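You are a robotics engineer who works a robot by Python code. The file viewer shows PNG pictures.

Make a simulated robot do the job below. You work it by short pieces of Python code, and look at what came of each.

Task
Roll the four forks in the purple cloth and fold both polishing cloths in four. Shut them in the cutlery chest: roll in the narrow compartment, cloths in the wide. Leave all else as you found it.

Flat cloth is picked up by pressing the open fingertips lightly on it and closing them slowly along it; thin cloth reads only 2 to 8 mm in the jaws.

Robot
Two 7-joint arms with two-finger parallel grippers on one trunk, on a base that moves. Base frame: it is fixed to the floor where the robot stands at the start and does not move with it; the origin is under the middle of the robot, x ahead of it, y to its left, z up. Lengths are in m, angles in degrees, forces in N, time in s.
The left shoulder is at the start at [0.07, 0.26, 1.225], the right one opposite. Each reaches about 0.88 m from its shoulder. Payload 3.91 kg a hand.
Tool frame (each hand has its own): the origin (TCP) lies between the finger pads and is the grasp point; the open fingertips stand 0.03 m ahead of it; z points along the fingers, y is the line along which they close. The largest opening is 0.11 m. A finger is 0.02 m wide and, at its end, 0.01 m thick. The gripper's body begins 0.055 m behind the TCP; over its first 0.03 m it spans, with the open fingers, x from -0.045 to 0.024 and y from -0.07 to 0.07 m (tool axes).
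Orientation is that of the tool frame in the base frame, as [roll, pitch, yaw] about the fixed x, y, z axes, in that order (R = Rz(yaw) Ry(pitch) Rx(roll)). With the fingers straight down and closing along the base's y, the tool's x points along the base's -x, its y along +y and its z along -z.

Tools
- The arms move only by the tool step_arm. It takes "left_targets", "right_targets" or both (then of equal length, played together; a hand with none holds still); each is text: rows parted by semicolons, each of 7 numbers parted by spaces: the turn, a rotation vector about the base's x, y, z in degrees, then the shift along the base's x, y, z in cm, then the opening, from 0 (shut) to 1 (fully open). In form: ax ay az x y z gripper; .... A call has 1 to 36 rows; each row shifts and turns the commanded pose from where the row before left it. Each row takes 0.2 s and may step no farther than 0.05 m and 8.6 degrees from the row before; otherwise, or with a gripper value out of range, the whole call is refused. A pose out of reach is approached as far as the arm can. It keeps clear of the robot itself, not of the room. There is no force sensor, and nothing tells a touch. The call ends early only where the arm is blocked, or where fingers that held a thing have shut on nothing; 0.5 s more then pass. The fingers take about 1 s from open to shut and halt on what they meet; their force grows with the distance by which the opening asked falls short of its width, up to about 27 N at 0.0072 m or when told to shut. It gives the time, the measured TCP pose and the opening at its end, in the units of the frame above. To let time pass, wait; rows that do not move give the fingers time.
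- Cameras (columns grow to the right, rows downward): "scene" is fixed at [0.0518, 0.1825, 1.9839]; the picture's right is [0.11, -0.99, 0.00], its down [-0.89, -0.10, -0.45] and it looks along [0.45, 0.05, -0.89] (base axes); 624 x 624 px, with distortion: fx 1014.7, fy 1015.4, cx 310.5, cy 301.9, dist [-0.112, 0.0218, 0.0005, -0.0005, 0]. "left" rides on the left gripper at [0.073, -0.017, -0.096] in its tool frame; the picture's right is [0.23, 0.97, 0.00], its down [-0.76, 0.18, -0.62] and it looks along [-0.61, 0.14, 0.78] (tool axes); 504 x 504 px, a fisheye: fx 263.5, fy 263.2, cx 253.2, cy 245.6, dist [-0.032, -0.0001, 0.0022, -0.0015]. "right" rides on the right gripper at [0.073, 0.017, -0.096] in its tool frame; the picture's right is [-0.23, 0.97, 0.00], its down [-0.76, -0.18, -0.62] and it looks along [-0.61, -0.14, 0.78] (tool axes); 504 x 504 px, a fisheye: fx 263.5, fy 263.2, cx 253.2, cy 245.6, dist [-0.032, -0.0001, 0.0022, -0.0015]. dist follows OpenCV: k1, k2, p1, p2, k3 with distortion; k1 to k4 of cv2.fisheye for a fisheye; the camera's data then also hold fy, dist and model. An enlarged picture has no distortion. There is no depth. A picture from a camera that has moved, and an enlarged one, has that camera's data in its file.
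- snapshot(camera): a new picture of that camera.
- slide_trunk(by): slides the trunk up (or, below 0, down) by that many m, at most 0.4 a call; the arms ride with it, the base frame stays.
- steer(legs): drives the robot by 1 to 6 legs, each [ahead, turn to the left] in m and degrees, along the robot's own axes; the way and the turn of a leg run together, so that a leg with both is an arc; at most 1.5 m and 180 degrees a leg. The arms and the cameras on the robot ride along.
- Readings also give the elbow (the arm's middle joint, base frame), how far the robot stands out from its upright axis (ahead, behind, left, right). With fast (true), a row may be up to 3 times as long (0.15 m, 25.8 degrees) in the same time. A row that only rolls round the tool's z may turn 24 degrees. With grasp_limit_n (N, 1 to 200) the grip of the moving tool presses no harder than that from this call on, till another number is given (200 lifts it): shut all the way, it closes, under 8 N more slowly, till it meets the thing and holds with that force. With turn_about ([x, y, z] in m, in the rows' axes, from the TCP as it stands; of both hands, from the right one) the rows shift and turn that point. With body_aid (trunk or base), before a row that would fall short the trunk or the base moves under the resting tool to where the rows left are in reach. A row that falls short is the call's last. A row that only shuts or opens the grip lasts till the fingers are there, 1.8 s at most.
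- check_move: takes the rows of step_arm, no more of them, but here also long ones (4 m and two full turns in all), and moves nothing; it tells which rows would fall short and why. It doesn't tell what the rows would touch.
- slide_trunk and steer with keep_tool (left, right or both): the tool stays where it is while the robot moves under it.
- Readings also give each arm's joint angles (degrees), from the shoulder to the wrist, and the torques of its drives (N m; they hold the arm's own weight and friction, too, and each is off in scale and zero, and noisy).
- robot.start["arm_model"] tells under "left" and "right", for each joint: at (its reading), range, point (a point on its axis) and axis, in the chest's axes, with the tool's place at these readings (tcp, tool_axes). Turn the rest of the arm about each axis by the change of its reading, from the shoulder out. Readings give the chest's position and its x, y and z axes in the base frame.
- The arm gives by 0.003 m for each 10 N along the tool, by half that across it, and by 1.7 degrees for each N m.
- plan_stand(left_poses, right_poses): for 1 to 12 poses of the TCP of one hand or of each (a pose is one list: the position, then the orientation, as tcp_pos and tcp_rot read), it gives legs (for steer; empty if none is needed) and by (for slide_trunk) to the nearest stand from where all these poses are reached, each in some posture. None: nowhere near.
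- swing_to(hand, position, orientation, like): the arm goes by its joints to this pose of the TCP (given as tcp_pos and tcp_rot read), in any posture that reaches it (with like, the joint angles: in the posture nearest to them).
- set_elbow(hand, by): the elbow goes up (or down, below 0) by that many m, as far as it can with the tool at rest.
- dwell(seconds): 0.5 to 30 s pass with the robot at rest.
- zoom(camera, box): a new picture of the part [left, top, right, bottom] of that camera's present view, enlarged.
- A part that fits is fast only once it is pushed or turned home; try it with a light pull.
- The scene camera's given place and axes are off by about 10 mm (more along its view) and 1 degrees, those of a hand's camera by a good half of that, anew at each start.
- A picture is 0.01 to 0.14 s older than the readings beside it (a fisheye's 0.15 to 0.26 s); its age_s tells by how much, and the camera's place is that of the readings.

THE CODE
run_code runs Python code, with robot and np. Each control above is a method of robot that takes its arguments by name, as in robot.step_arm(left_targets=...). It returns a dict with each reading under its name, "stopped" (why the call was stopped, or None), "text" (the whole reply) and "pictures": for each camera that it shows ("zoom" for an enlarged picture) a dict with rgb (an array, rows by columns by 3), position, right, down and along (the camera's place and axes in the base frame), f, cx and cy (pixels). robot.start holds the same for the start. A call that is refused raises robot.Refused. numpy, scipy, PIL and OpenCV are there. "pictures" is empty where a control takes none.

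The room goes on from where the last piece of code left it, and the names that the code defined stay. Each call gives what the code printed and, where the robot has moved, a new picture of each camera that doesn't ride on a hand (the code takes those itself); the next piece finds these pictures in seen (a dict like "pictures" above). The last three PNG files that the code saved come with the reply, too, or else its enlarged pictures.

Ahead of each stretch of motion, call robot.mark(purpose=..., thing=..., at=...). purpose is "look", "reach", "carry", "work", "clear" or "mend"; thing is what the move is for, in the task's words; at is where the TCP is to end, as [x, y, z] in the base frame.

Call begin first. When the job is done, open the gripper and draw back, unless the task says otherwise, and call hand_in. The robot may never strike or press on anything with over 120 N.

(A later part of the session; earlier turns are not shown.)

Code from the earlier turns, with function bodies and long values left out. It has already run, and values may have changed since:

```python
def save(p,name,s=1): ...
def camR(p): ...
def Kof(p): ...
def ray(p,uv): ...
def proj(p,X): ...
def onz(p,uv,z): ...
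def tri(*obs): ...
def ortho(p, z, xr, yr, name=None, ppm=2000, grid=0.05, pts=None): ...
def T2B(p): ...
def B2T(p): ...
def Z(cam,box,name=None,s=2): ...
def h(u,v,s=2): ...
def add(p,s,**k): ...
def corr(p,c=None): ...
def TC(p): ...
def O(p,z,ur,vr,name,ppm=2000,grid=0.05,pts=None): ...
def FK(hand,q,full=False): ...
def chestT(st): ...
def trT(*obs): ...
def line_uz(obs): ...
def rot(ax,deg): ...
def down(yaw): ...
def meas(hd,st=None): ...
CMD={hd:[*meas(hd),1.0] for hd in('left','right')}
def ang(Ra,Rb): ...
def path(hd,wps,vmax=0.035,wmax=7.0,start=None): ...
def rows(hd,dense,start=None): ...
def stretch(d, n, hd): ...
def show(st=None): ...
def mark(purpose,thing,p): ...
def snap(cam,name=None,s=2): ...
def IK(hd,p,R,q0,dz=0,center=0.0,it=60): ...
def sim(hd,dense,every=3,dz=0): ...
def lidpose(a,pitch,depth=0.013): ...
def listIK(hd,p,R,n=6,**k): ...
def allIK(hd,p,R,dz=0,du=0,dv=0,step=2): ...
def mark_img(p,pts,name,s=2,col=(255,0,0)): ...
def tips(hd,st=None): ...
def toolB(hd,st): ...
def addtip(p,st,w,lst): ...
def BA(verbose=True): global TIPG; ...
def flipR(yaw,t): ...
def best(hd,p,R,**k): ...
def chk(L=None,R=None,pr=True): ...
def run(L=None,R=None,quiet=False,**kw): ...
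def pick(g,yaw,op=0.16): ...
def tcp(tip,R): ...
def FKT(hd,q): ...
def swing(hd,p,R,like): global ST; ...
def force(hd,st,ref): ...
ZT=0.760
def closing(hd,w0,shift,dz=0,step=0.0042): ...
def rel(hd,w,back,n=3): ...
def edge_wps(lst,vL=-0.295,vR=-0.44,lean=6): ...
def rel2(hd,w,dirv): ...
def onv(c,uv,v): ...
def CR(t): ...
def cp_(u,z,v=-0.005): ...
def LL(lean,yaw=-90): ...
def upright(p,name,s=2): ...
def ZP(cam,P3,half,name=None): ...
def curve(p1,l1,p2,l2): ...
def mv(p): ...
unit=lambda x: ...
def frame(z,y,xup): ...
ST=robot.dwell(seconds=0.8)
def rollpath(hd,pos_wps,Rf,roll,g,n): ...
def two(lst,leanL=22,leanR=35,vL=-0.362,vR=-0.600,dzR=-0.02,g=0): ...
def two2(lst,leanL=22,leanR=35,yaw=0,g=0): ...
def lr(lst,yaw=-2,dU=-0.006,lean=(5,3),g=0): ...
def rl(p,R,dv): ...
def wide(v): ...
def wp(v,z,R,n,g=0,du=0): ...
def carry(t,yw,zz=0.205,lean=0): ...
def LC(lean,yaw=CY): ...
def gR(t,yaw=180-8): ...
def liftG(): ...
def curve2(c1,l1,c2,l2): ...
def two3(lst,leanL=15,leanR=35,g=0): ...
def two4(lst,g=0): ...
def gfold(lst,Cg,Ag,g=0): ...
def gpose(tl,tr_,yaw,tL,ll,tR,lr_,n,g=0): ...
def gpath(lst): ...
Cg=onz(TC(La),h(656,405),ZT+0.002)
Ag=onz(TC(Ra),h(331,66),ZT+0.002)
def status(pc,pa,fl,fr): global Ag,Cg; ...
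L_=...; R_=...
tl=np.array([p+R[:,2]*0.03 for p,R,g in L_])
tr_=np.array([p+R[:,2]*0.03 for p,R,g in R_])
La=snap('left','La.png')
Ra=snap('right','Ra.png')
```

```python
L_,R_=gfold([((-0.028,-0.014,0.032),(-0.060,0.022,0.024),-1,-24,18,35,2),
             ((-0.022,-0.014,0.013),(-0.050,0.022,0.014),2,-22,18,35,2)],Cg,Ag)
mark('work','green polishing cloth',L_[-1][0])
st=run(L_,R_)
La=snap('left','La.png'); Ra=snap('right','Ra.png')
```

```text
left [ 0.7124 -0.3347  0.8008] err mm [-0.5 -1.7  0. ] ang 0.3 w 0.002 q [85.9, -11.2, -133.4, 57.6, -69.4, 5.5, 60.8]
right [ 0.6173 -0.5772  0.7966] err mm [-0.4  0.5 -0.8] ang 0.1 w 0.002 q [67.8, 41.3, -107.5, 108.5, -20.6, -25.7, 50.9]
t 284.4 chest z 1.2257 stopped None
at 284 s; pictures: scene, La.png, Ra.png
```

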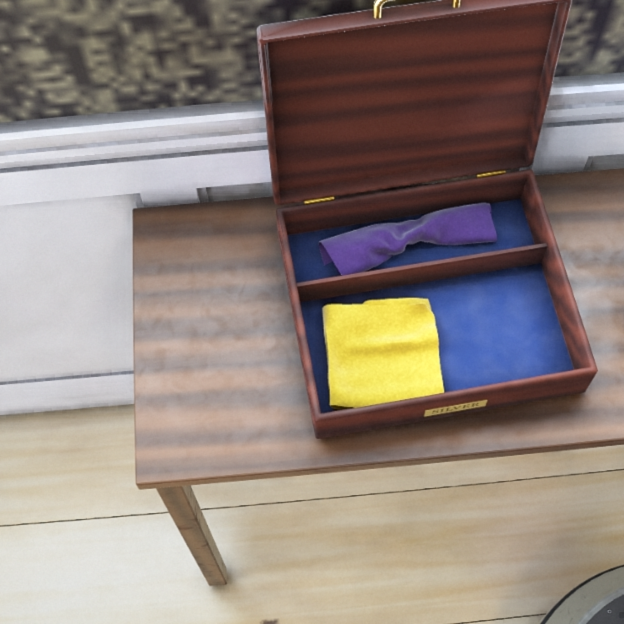

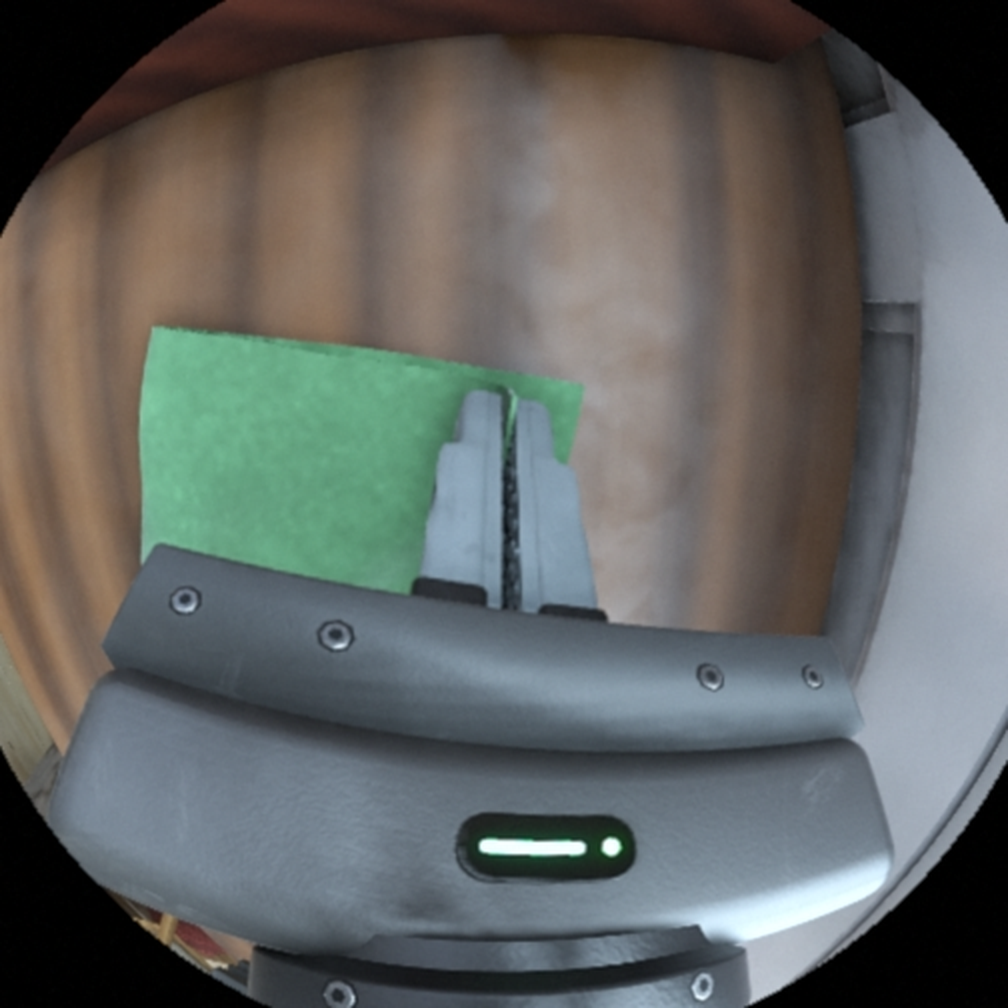

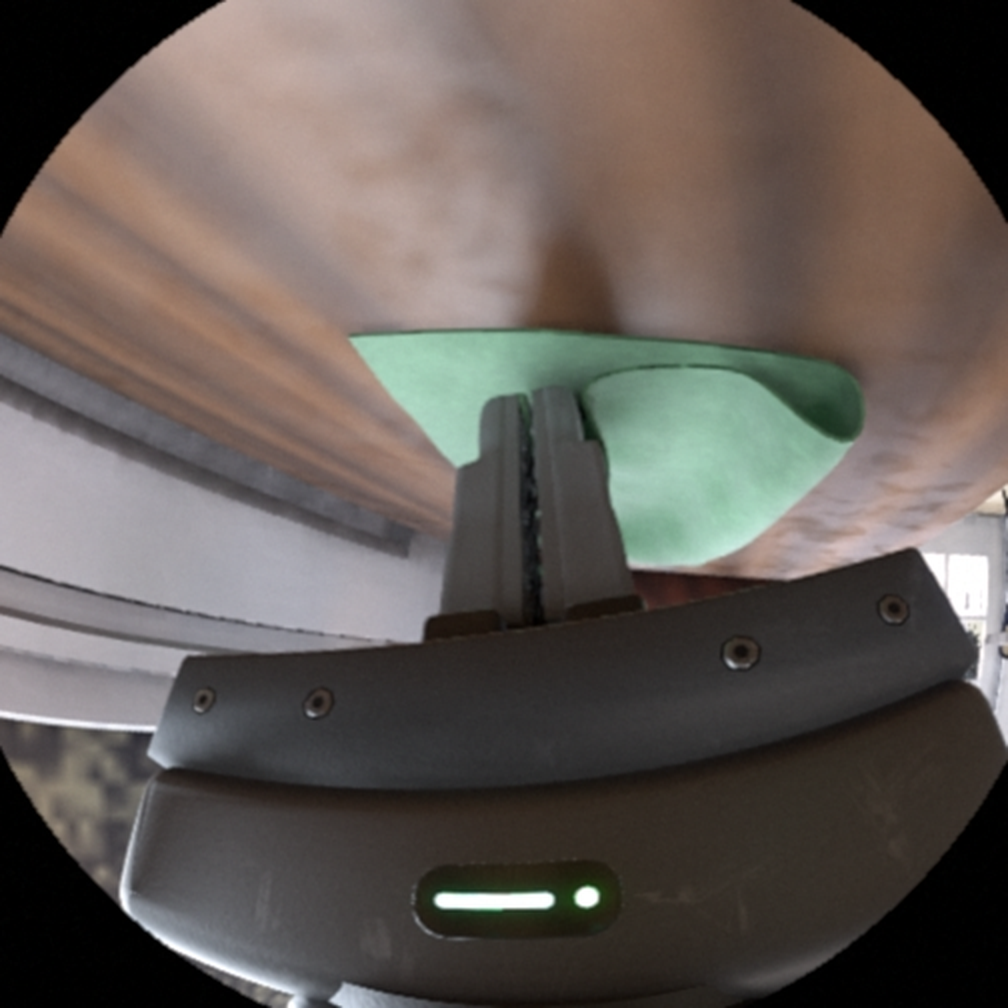

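```python
Rz=rot('z',-13.7);e1=Rz[:,0];e2=Rz[:,1];up=np.array([0,0,1.])
pL,RL,_=CMD['left'];pR,RR,_=CMD['right'];gL=0.015/0.11
L_=[(pL,RL,0),(pL,RL,gL),(pL+e1*0.003,RL,gL),(pL+e1*0.009,RL,gL),(pL+e1*0.016+up*0.002,RL,gL),(pL+e1*0.020+up*0.010,RL,gL),(pL+e1*0.021+up*0.025,RL,gL)]
R_=[(pR+e1*0.010+e2*0.004,RR,0),(pR+e1*0.014+e2*0.005,RR,gL),(pR+e1*0.024+e2*0.005,RR,gL),(pR+e1*0.042+e2*0.004,RR,gL),(pR+e1*0.060+e2*0.002,RR,gL),(pR+e1*0.074-e2*0.004+up*0.004,RR,gL),(pR+e1*0.080-e2*0.014+up*0.020,RR,gL)]
R1=down(-13.7);cen=(Cg+Ag)/2-e1*0.068;cen[2]=ZT
L2=path('left',[(np.array([0.725,-0.345,ZT+0.115]),rot('z',-13.7)@LL(-10,-80),0.2,2),(cen+[0,0.005,0.13],R1,0.36,11)],start=L_[-1])
R2_=path('right',[(np.array([0.69,-0.645,ZT+0.12]),Rz@rot('v',-10)@rot('u',30)@down(90),0.2,3),(np.array([0.65,-0.72,ZT+0.18]),rot('z',-8)@rot('u',25)@down(90),0.24,5)],start=R_[-1])
R2_+=[R2_[-1]]*(len(L2)-len(R2_))
print(chk(L_+L2,R_+R2_,True))
mark('clear','green polishing cloth',L2[1][0])
st=run(L_+L2[:2],R_+R2_[:2],quiet=True)
mark('reach','green polishing cloth',L2[-1][0])
st=run(L2[2:],R2_[2:])
La=snap('left','La.png'); Ra=snap('right','Ra.png')
O(La,ZT+0.003,(0.48,0.80),(-0.65,-0.25),'OL.png',2400,0.05)
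```

```text
every row is in reach
True
left [ 0.6408 -0.4343  0.8896] err mm [ 0.  -0.4 -0.4] ang 0.4 w 0.04 q [90.5, -1.9, -106.6, 79.9, -74.1, 3.4, 159.7]
right [ 0.6498 -0.7189  0.9403] err mm [-0.2  1.1  0.3] ang 0.3 w 0.026 q [94.7, 50.3, -106.7, 100.3, -55.5, 14.3, 59.0]
t 289.7 chest z 1.2261 stopped None
at 290 s; pictures: scene, La.png, Ra.png, OL.png
```

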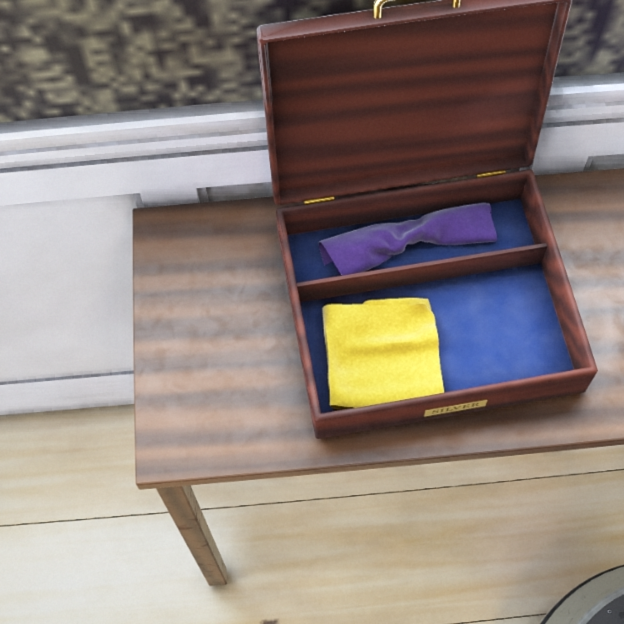

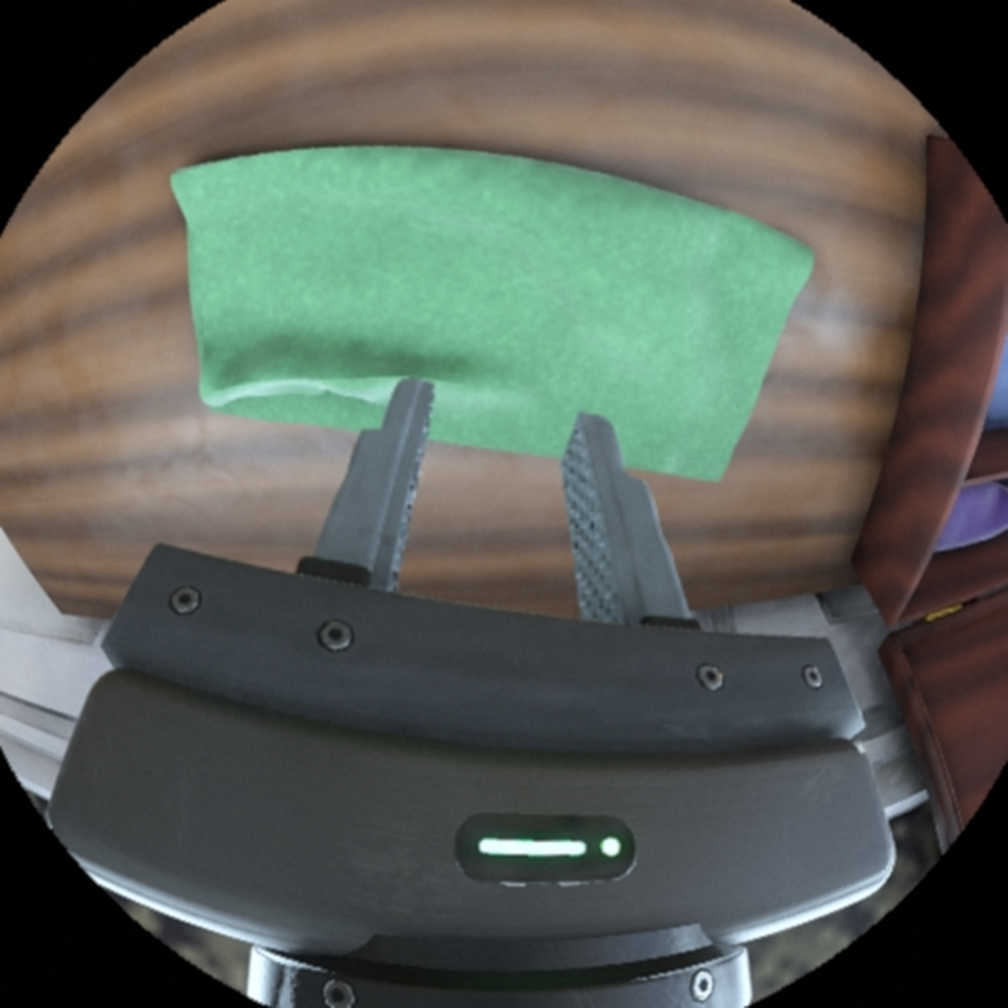

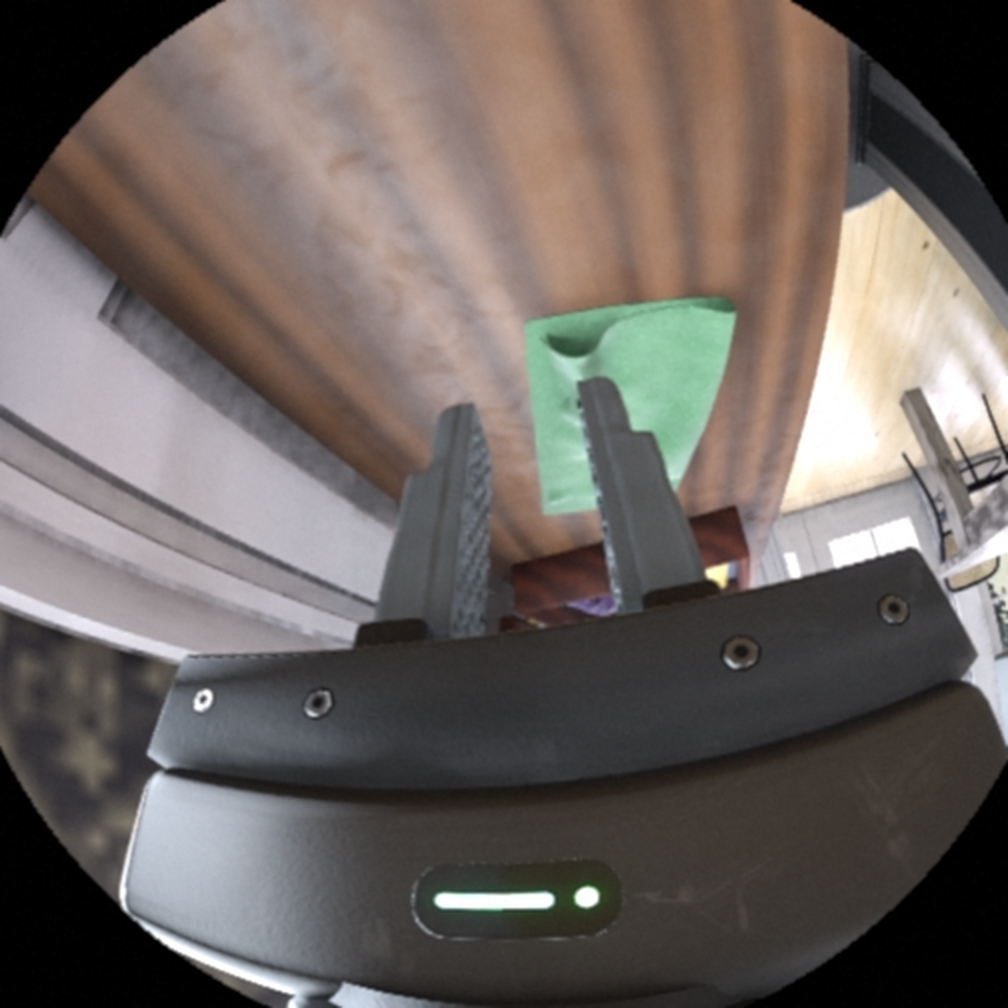

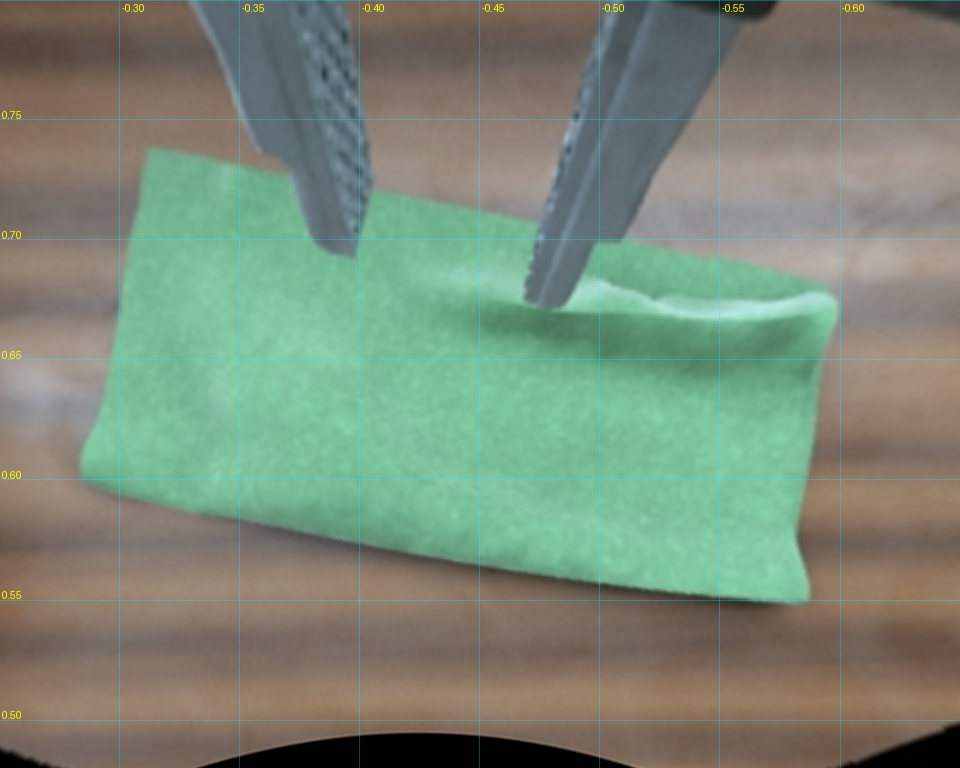

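```python
Z1=Z('right',[250,135,380,235],'Z1.png');Z2=Z('left',[80,140,220,230],'Z2.png')
```

```text
at 290 s; pictures: Z1.png, Z2.png
```

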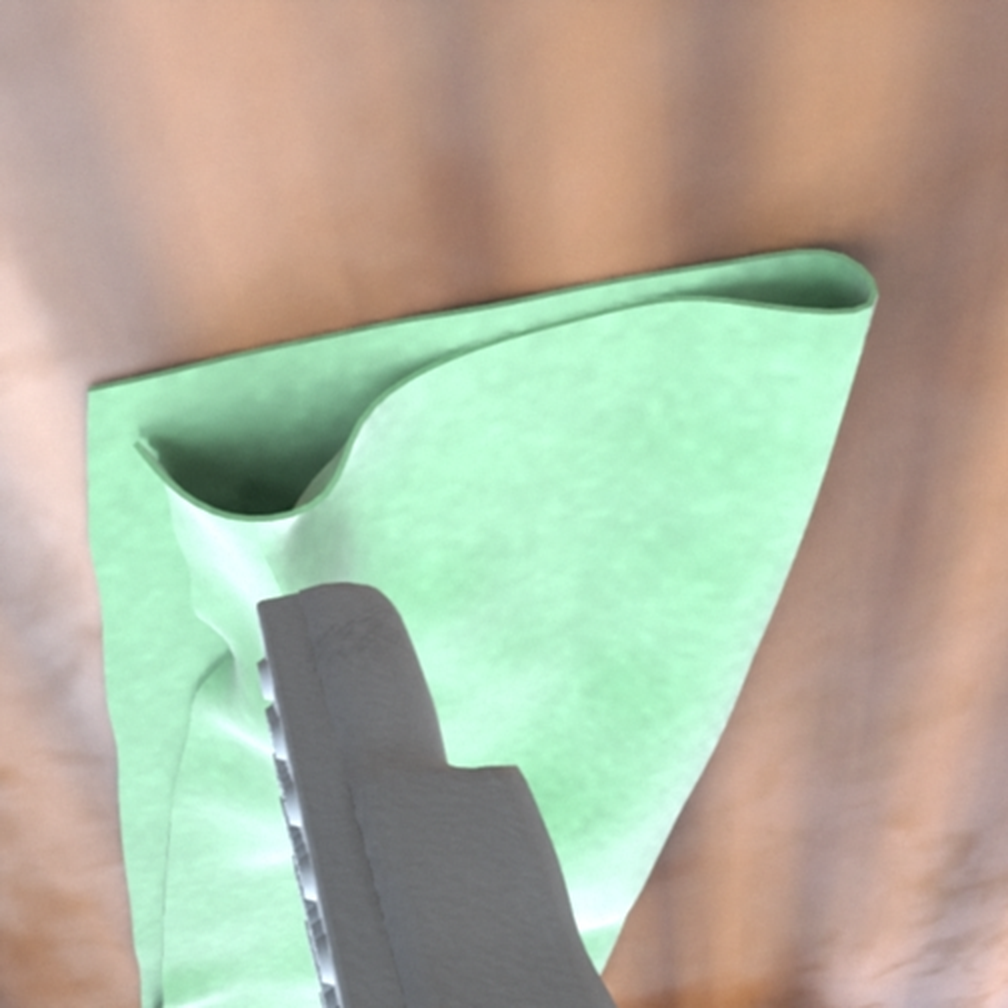

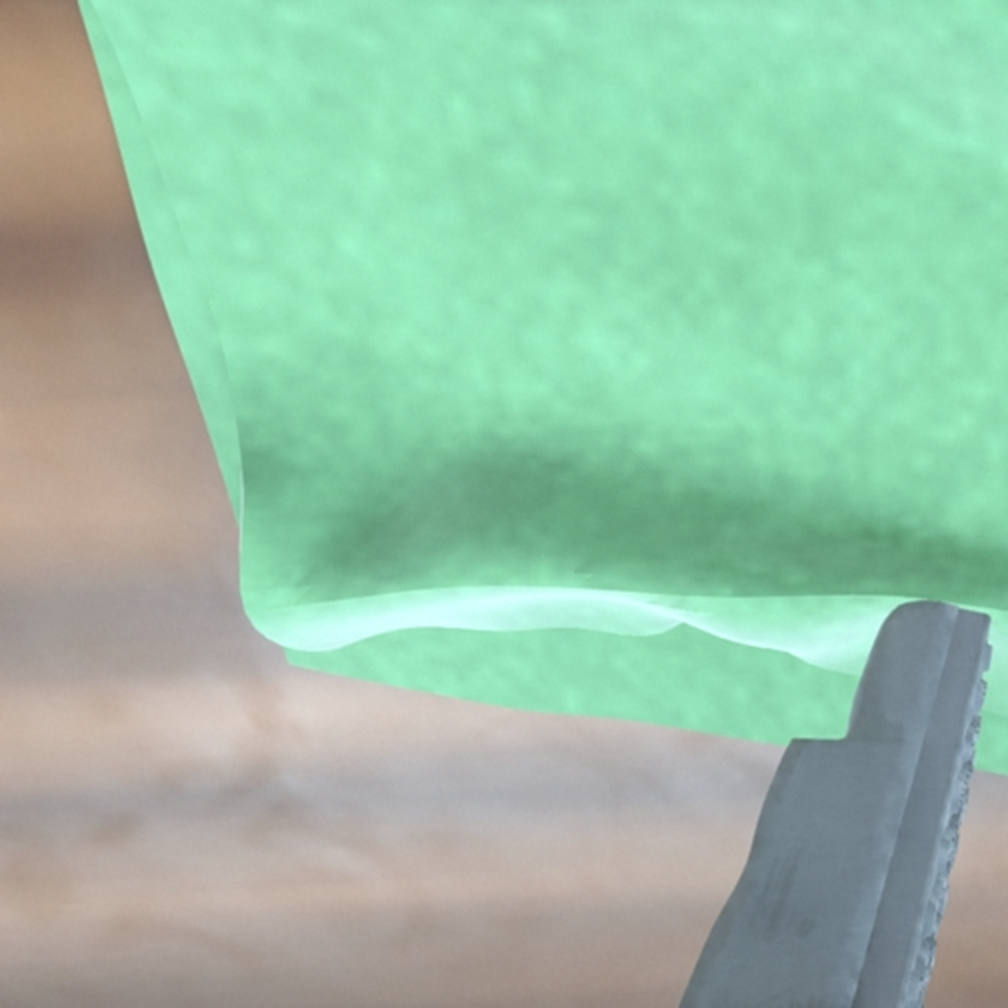

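```python
R1=down(-10.5);Pc=np.array([0.647,-0.444,ZT]);w0=0.040
mark('reach','green polishing cloth',Pc+[0,0,0.031])
ref=ST
L_=path('left',[(tcp(Pc+[0,0,0.02],R1),R1,w0/0.11,3),(tcp(Pc+[0,0,0.001],R1),R1,w0/0.11,3)])
st=run(L_,quiet=True);print(force('left',st,ref))
mark('work','green polishing cloth',Pc+[0,0,0.031])
st=run(closing('left',w0,[0,0,0]))
La=snap('left','La.png'); Z1=ZP('right',np.array([0.63,-0.52,ZT]),80,'Z1.png')
```

```text
[-0.2  1.3  6.1]
left [ 0.6461 -0.4456  0.7924] err mm [-0.9 -1.6  1.4] ang 0.4 w 0.0022 q [80.8, -6.6, -113.4, 66.4, -66.2, 0.0, 155.7]
right [ 0.6492 -0.7193  0.9405] err mm [-0.8  0.7  0.5] ang 0.2 w 0.026 q [94.7, 50.3, -106.7, 100.3, -55.5, 14.3, 59.0]
t 295.5 chest z 1.2259 stopped None
at 296 s; pictures: scene, La.png, Z1.png
```

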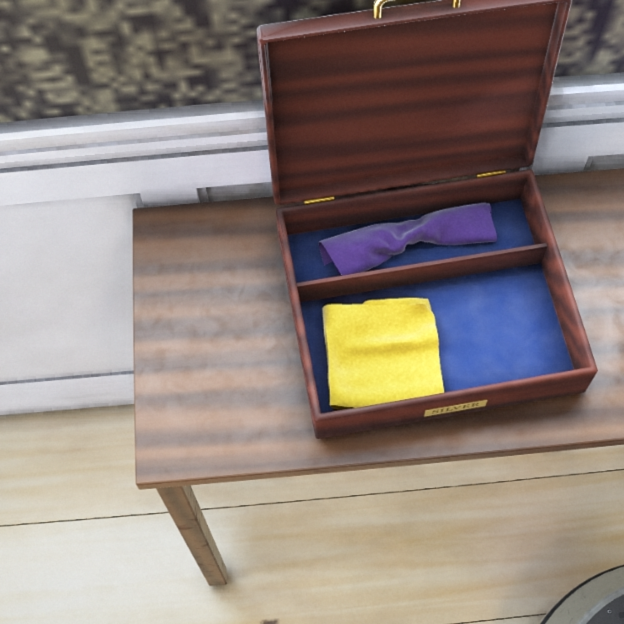

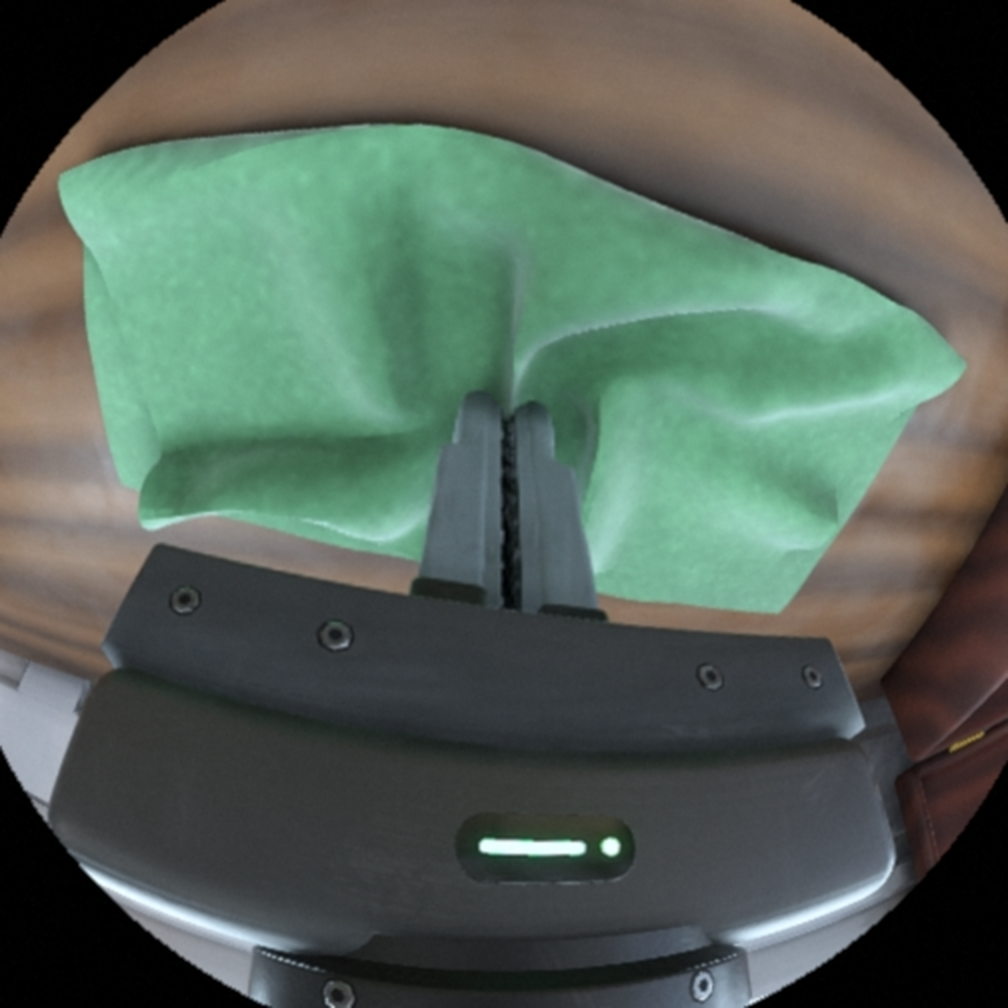

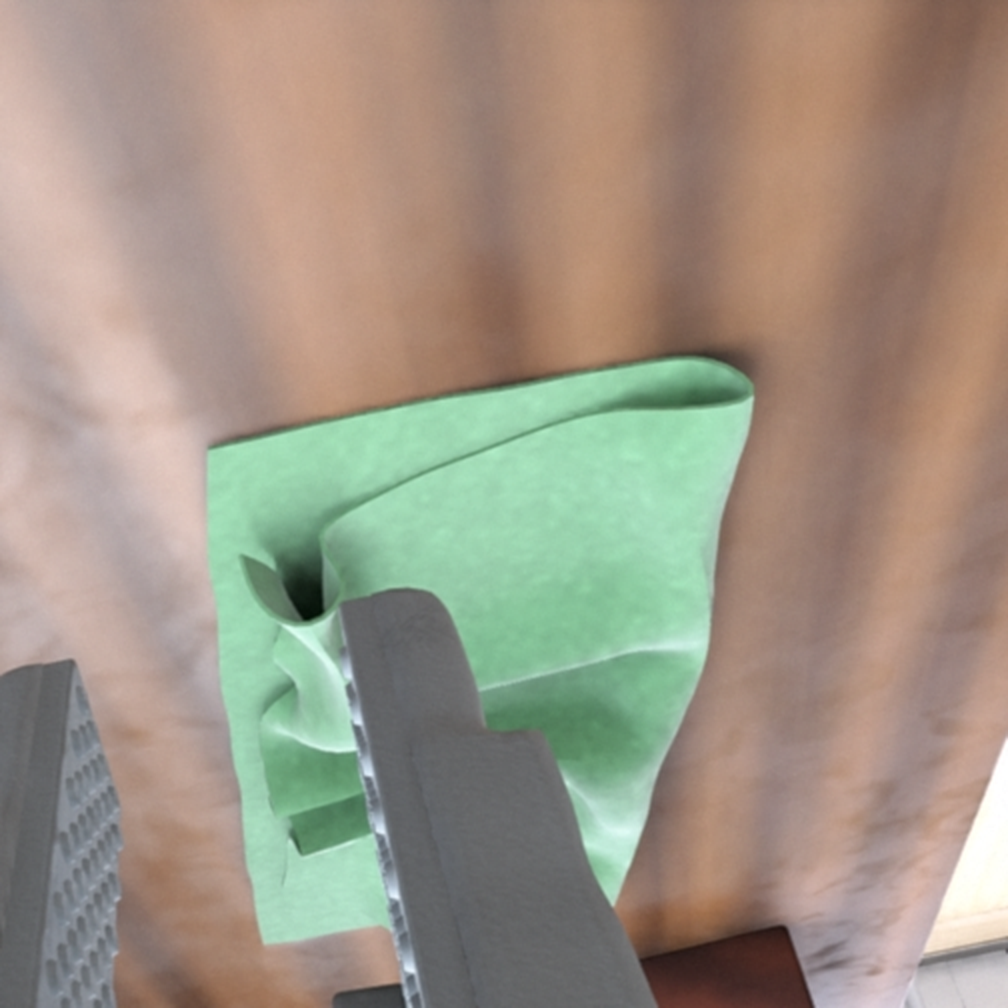

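```python
mark('mend','green polishing cloth',Pc+[0,0,0.031])
p,R,_=CMD['left']
L_=[(p,R,w/0.11) for w in (0.012,0.017,0.022,0.027,0.032,0.037,0.042,0.044)]
st=run(L_)
La=snap('left','La.png'); Z1=ZP('right',np.array([0.63,-0.52,ZT]),80,'Z1.png')
```

```text
left [ 0.6462 -0.4447  0.7924] err mm [-0.8 -0.7  1.4] ang 0.4 w 0.043 q [80.7, -6.5, -113.3, 66.4, -66.3, 0.2, 155.3]
right [ 0.6495 -0.719   0.9404] err mm [-0.5  1.   0.4] ang 0.2 w 0.026 q [94.7, 50.3, -106.7, 100.3, -55.5, 14.3, 59.0]
t 298.7 chest z 1.2259 stopped None
at 299 s; pictures: scene, La.png, Z1.png
```

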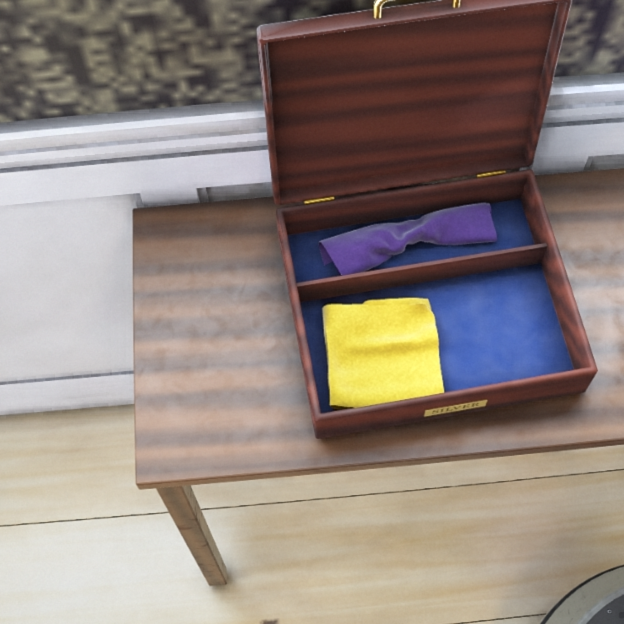

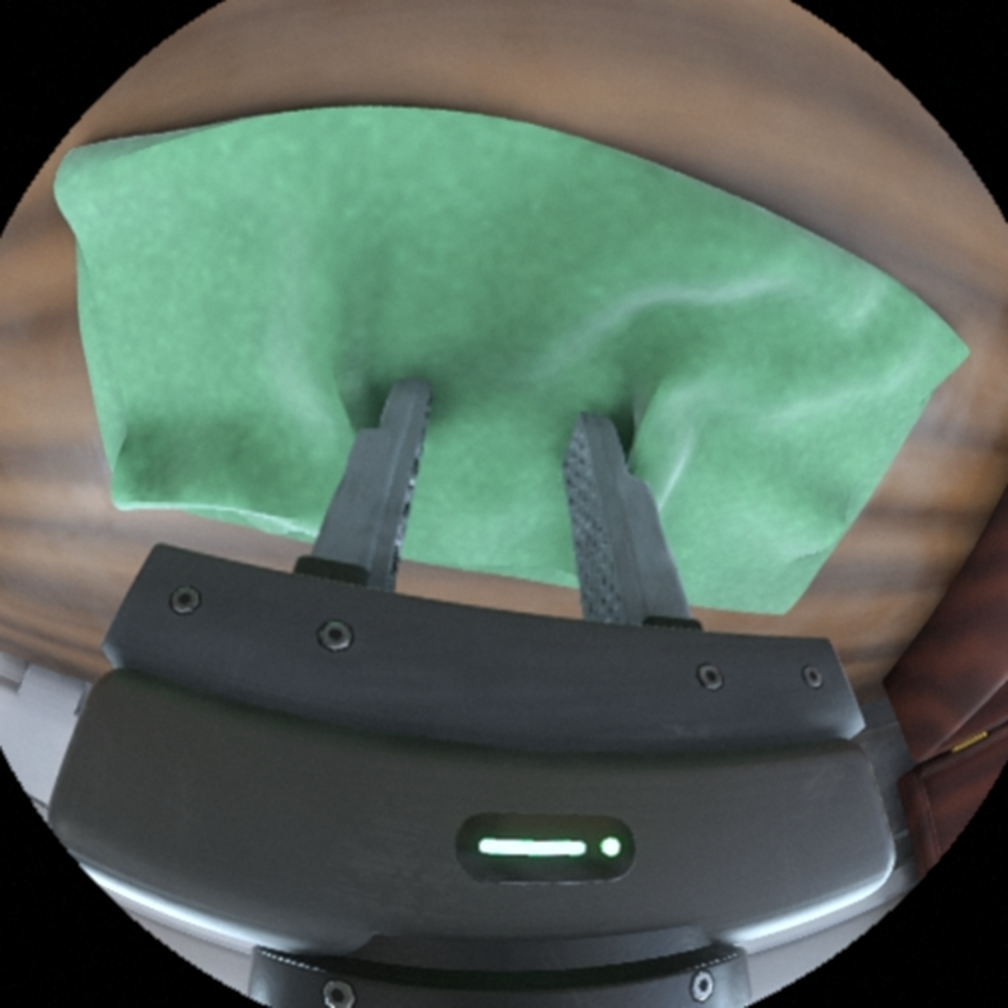

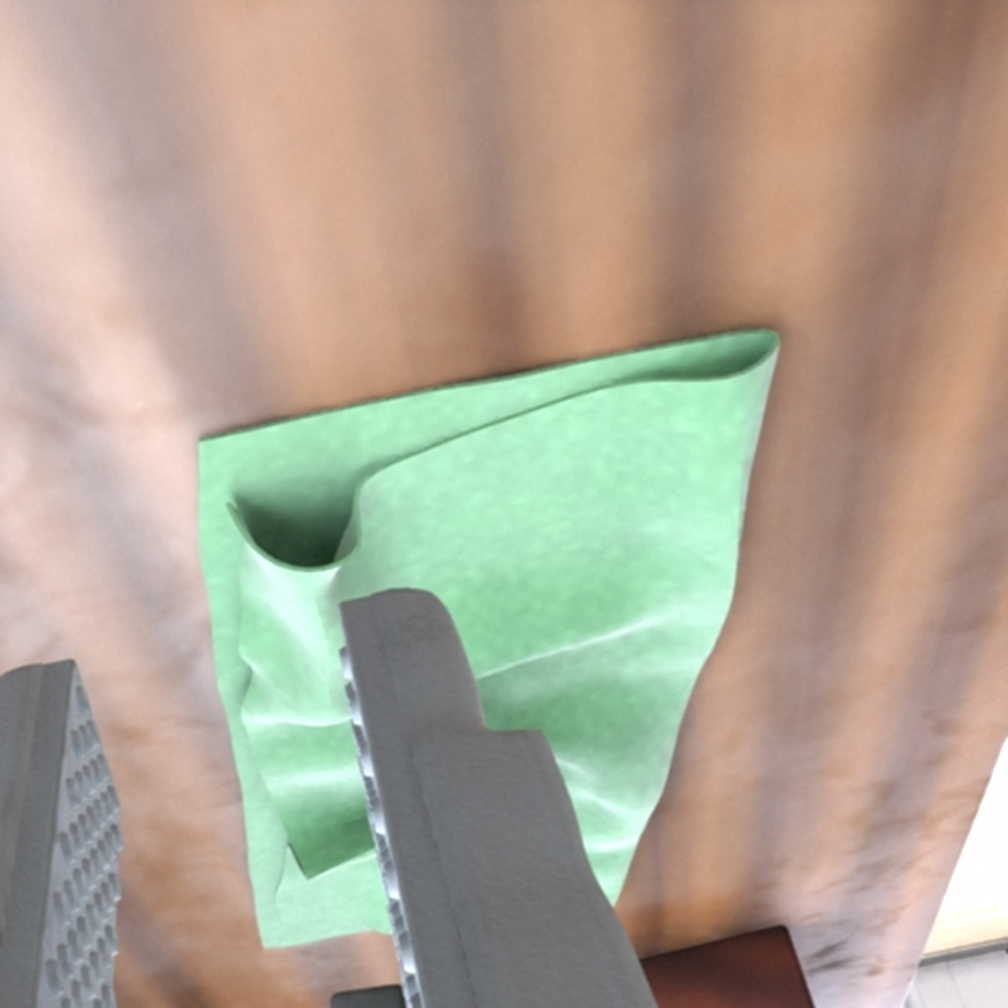

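```python
mark('mend','green polishing cloth',[0.66,-0.42,ZT+0.125])
L_=path('left',[(p+[0,0,0.02],R,0.39,1),(np.array([0.66,-0.42,ZT+0.125]),down(-18),0.3,4)])
st=run(L_)
La=snap('left','La.png'); Ra=snap('right','Ra.png');Z1=ZP('right',np.array([0.64,-0.50,ZT]),80,'Z1.png')
O(La,ZT+0.003,(0.48,0.80),(-0.65,-0.25),'OL.png',2400,0.05)
```

```text
left [ 0.6601 -0.4212  0.8845] err mm [ 0.1 -1.2 -0.5] ang 0.5 w 0.032 q [91.3, -1.3, -109.4, 76.9, -71.7, 5.4, 152.1]
right [ 0.6498 -0.7192  0.9402] err mm [-0.2  0.8  0.2] ang 0.3 w 0.026 q [94.8, 50.3, -106.7, 100.3, -55.6, 14.4, 59.0]
t 301.0 chest z 1.2249 stopped None
at 301 s; pictures: scene, Ra.png, Z1.png, OL.png
```

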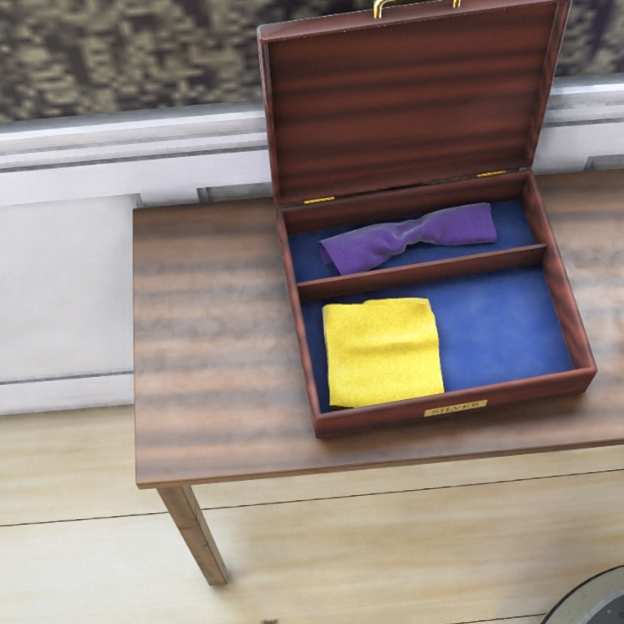

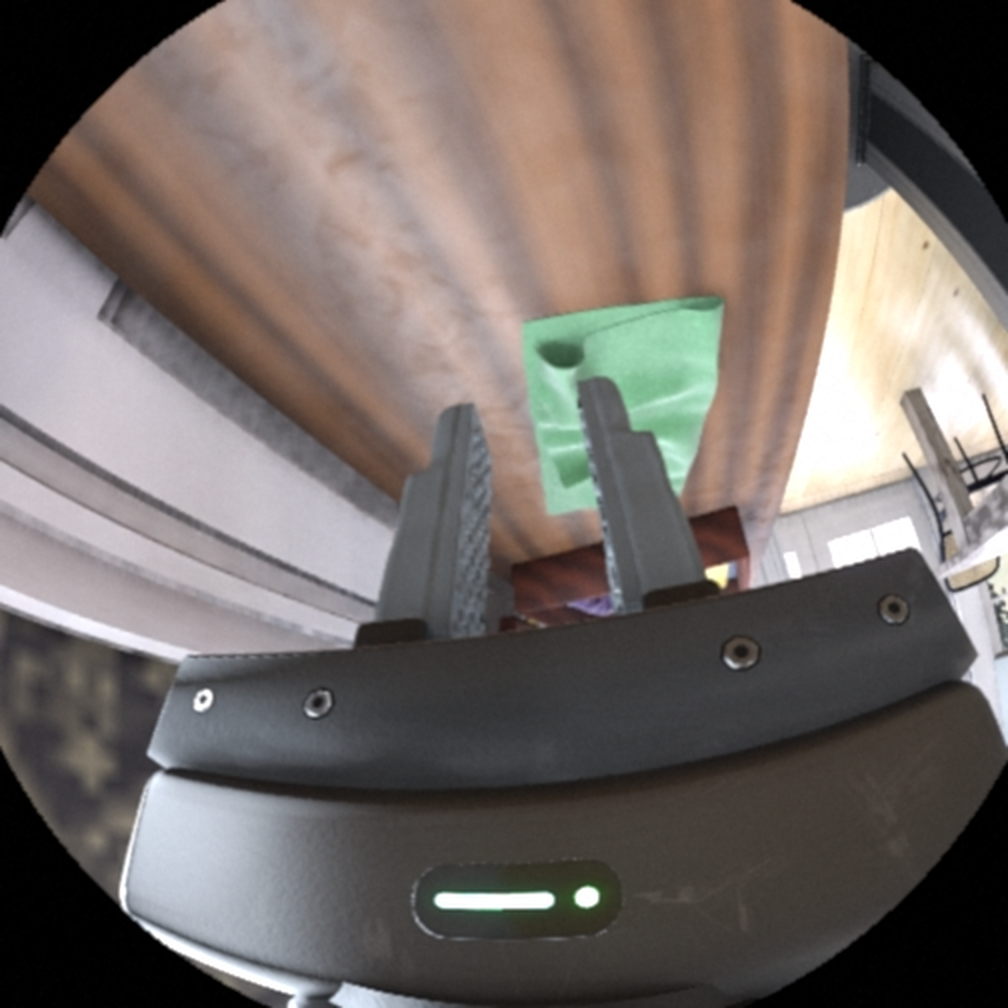

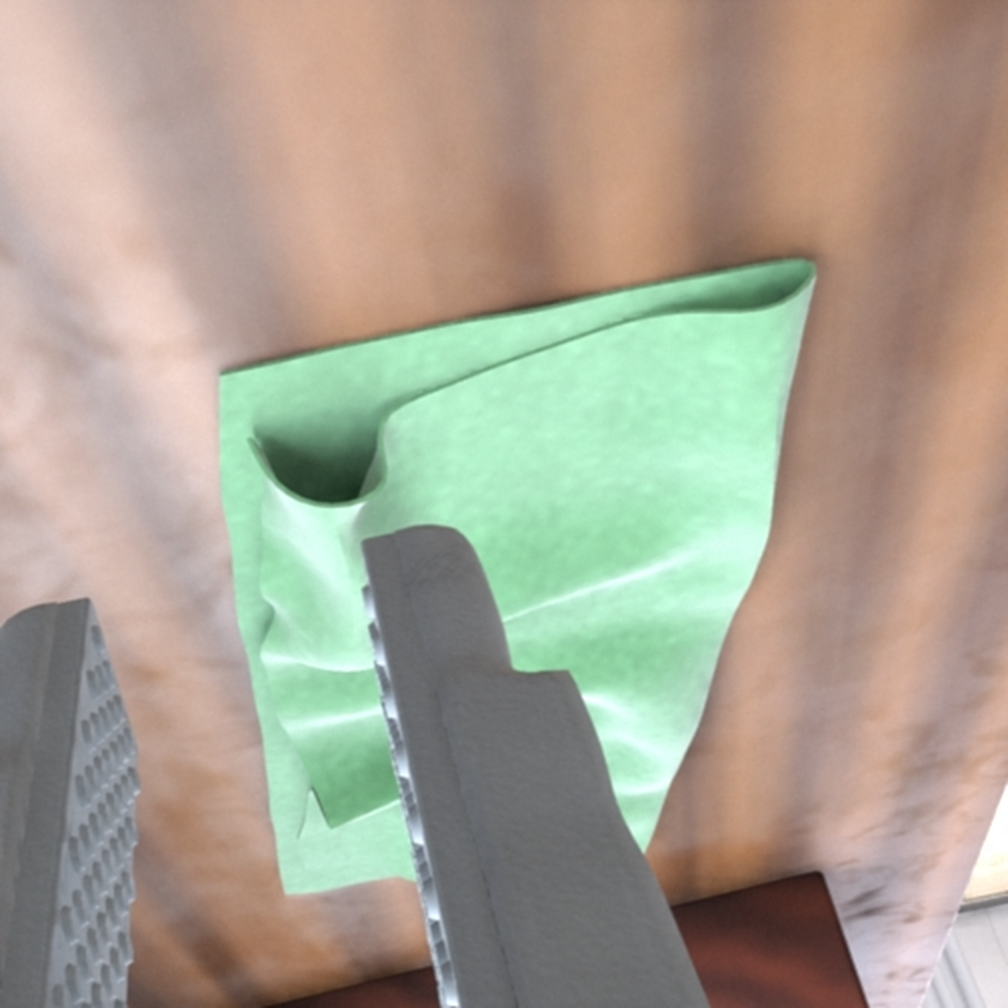

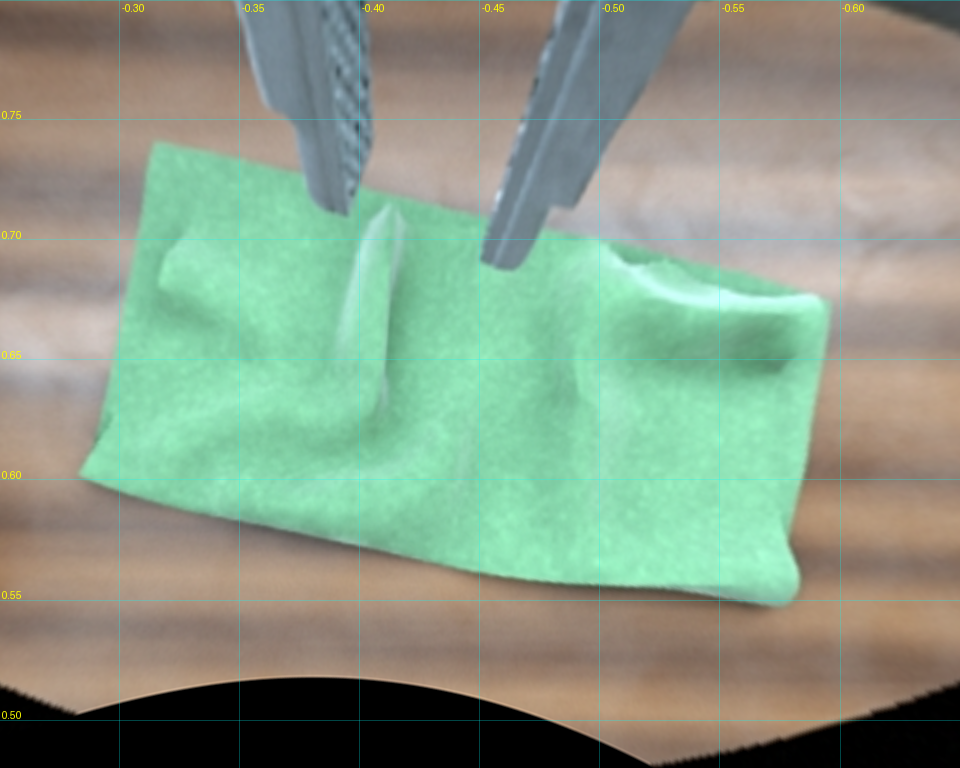

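```python
Zl=ZP('left',np.array([0.70,-0.345,ZT]),50,'Z1.png');Zr=ZP('left',np.array([0.66,-0.565,ZT]),45,'Z2.png');Zq=ZP('right',np.array([0.66,-0.565,ZT]),35,'Z3.png')
```

```text
at 301 s; pictures: Z1.png, Z2.png, Z3.png
```

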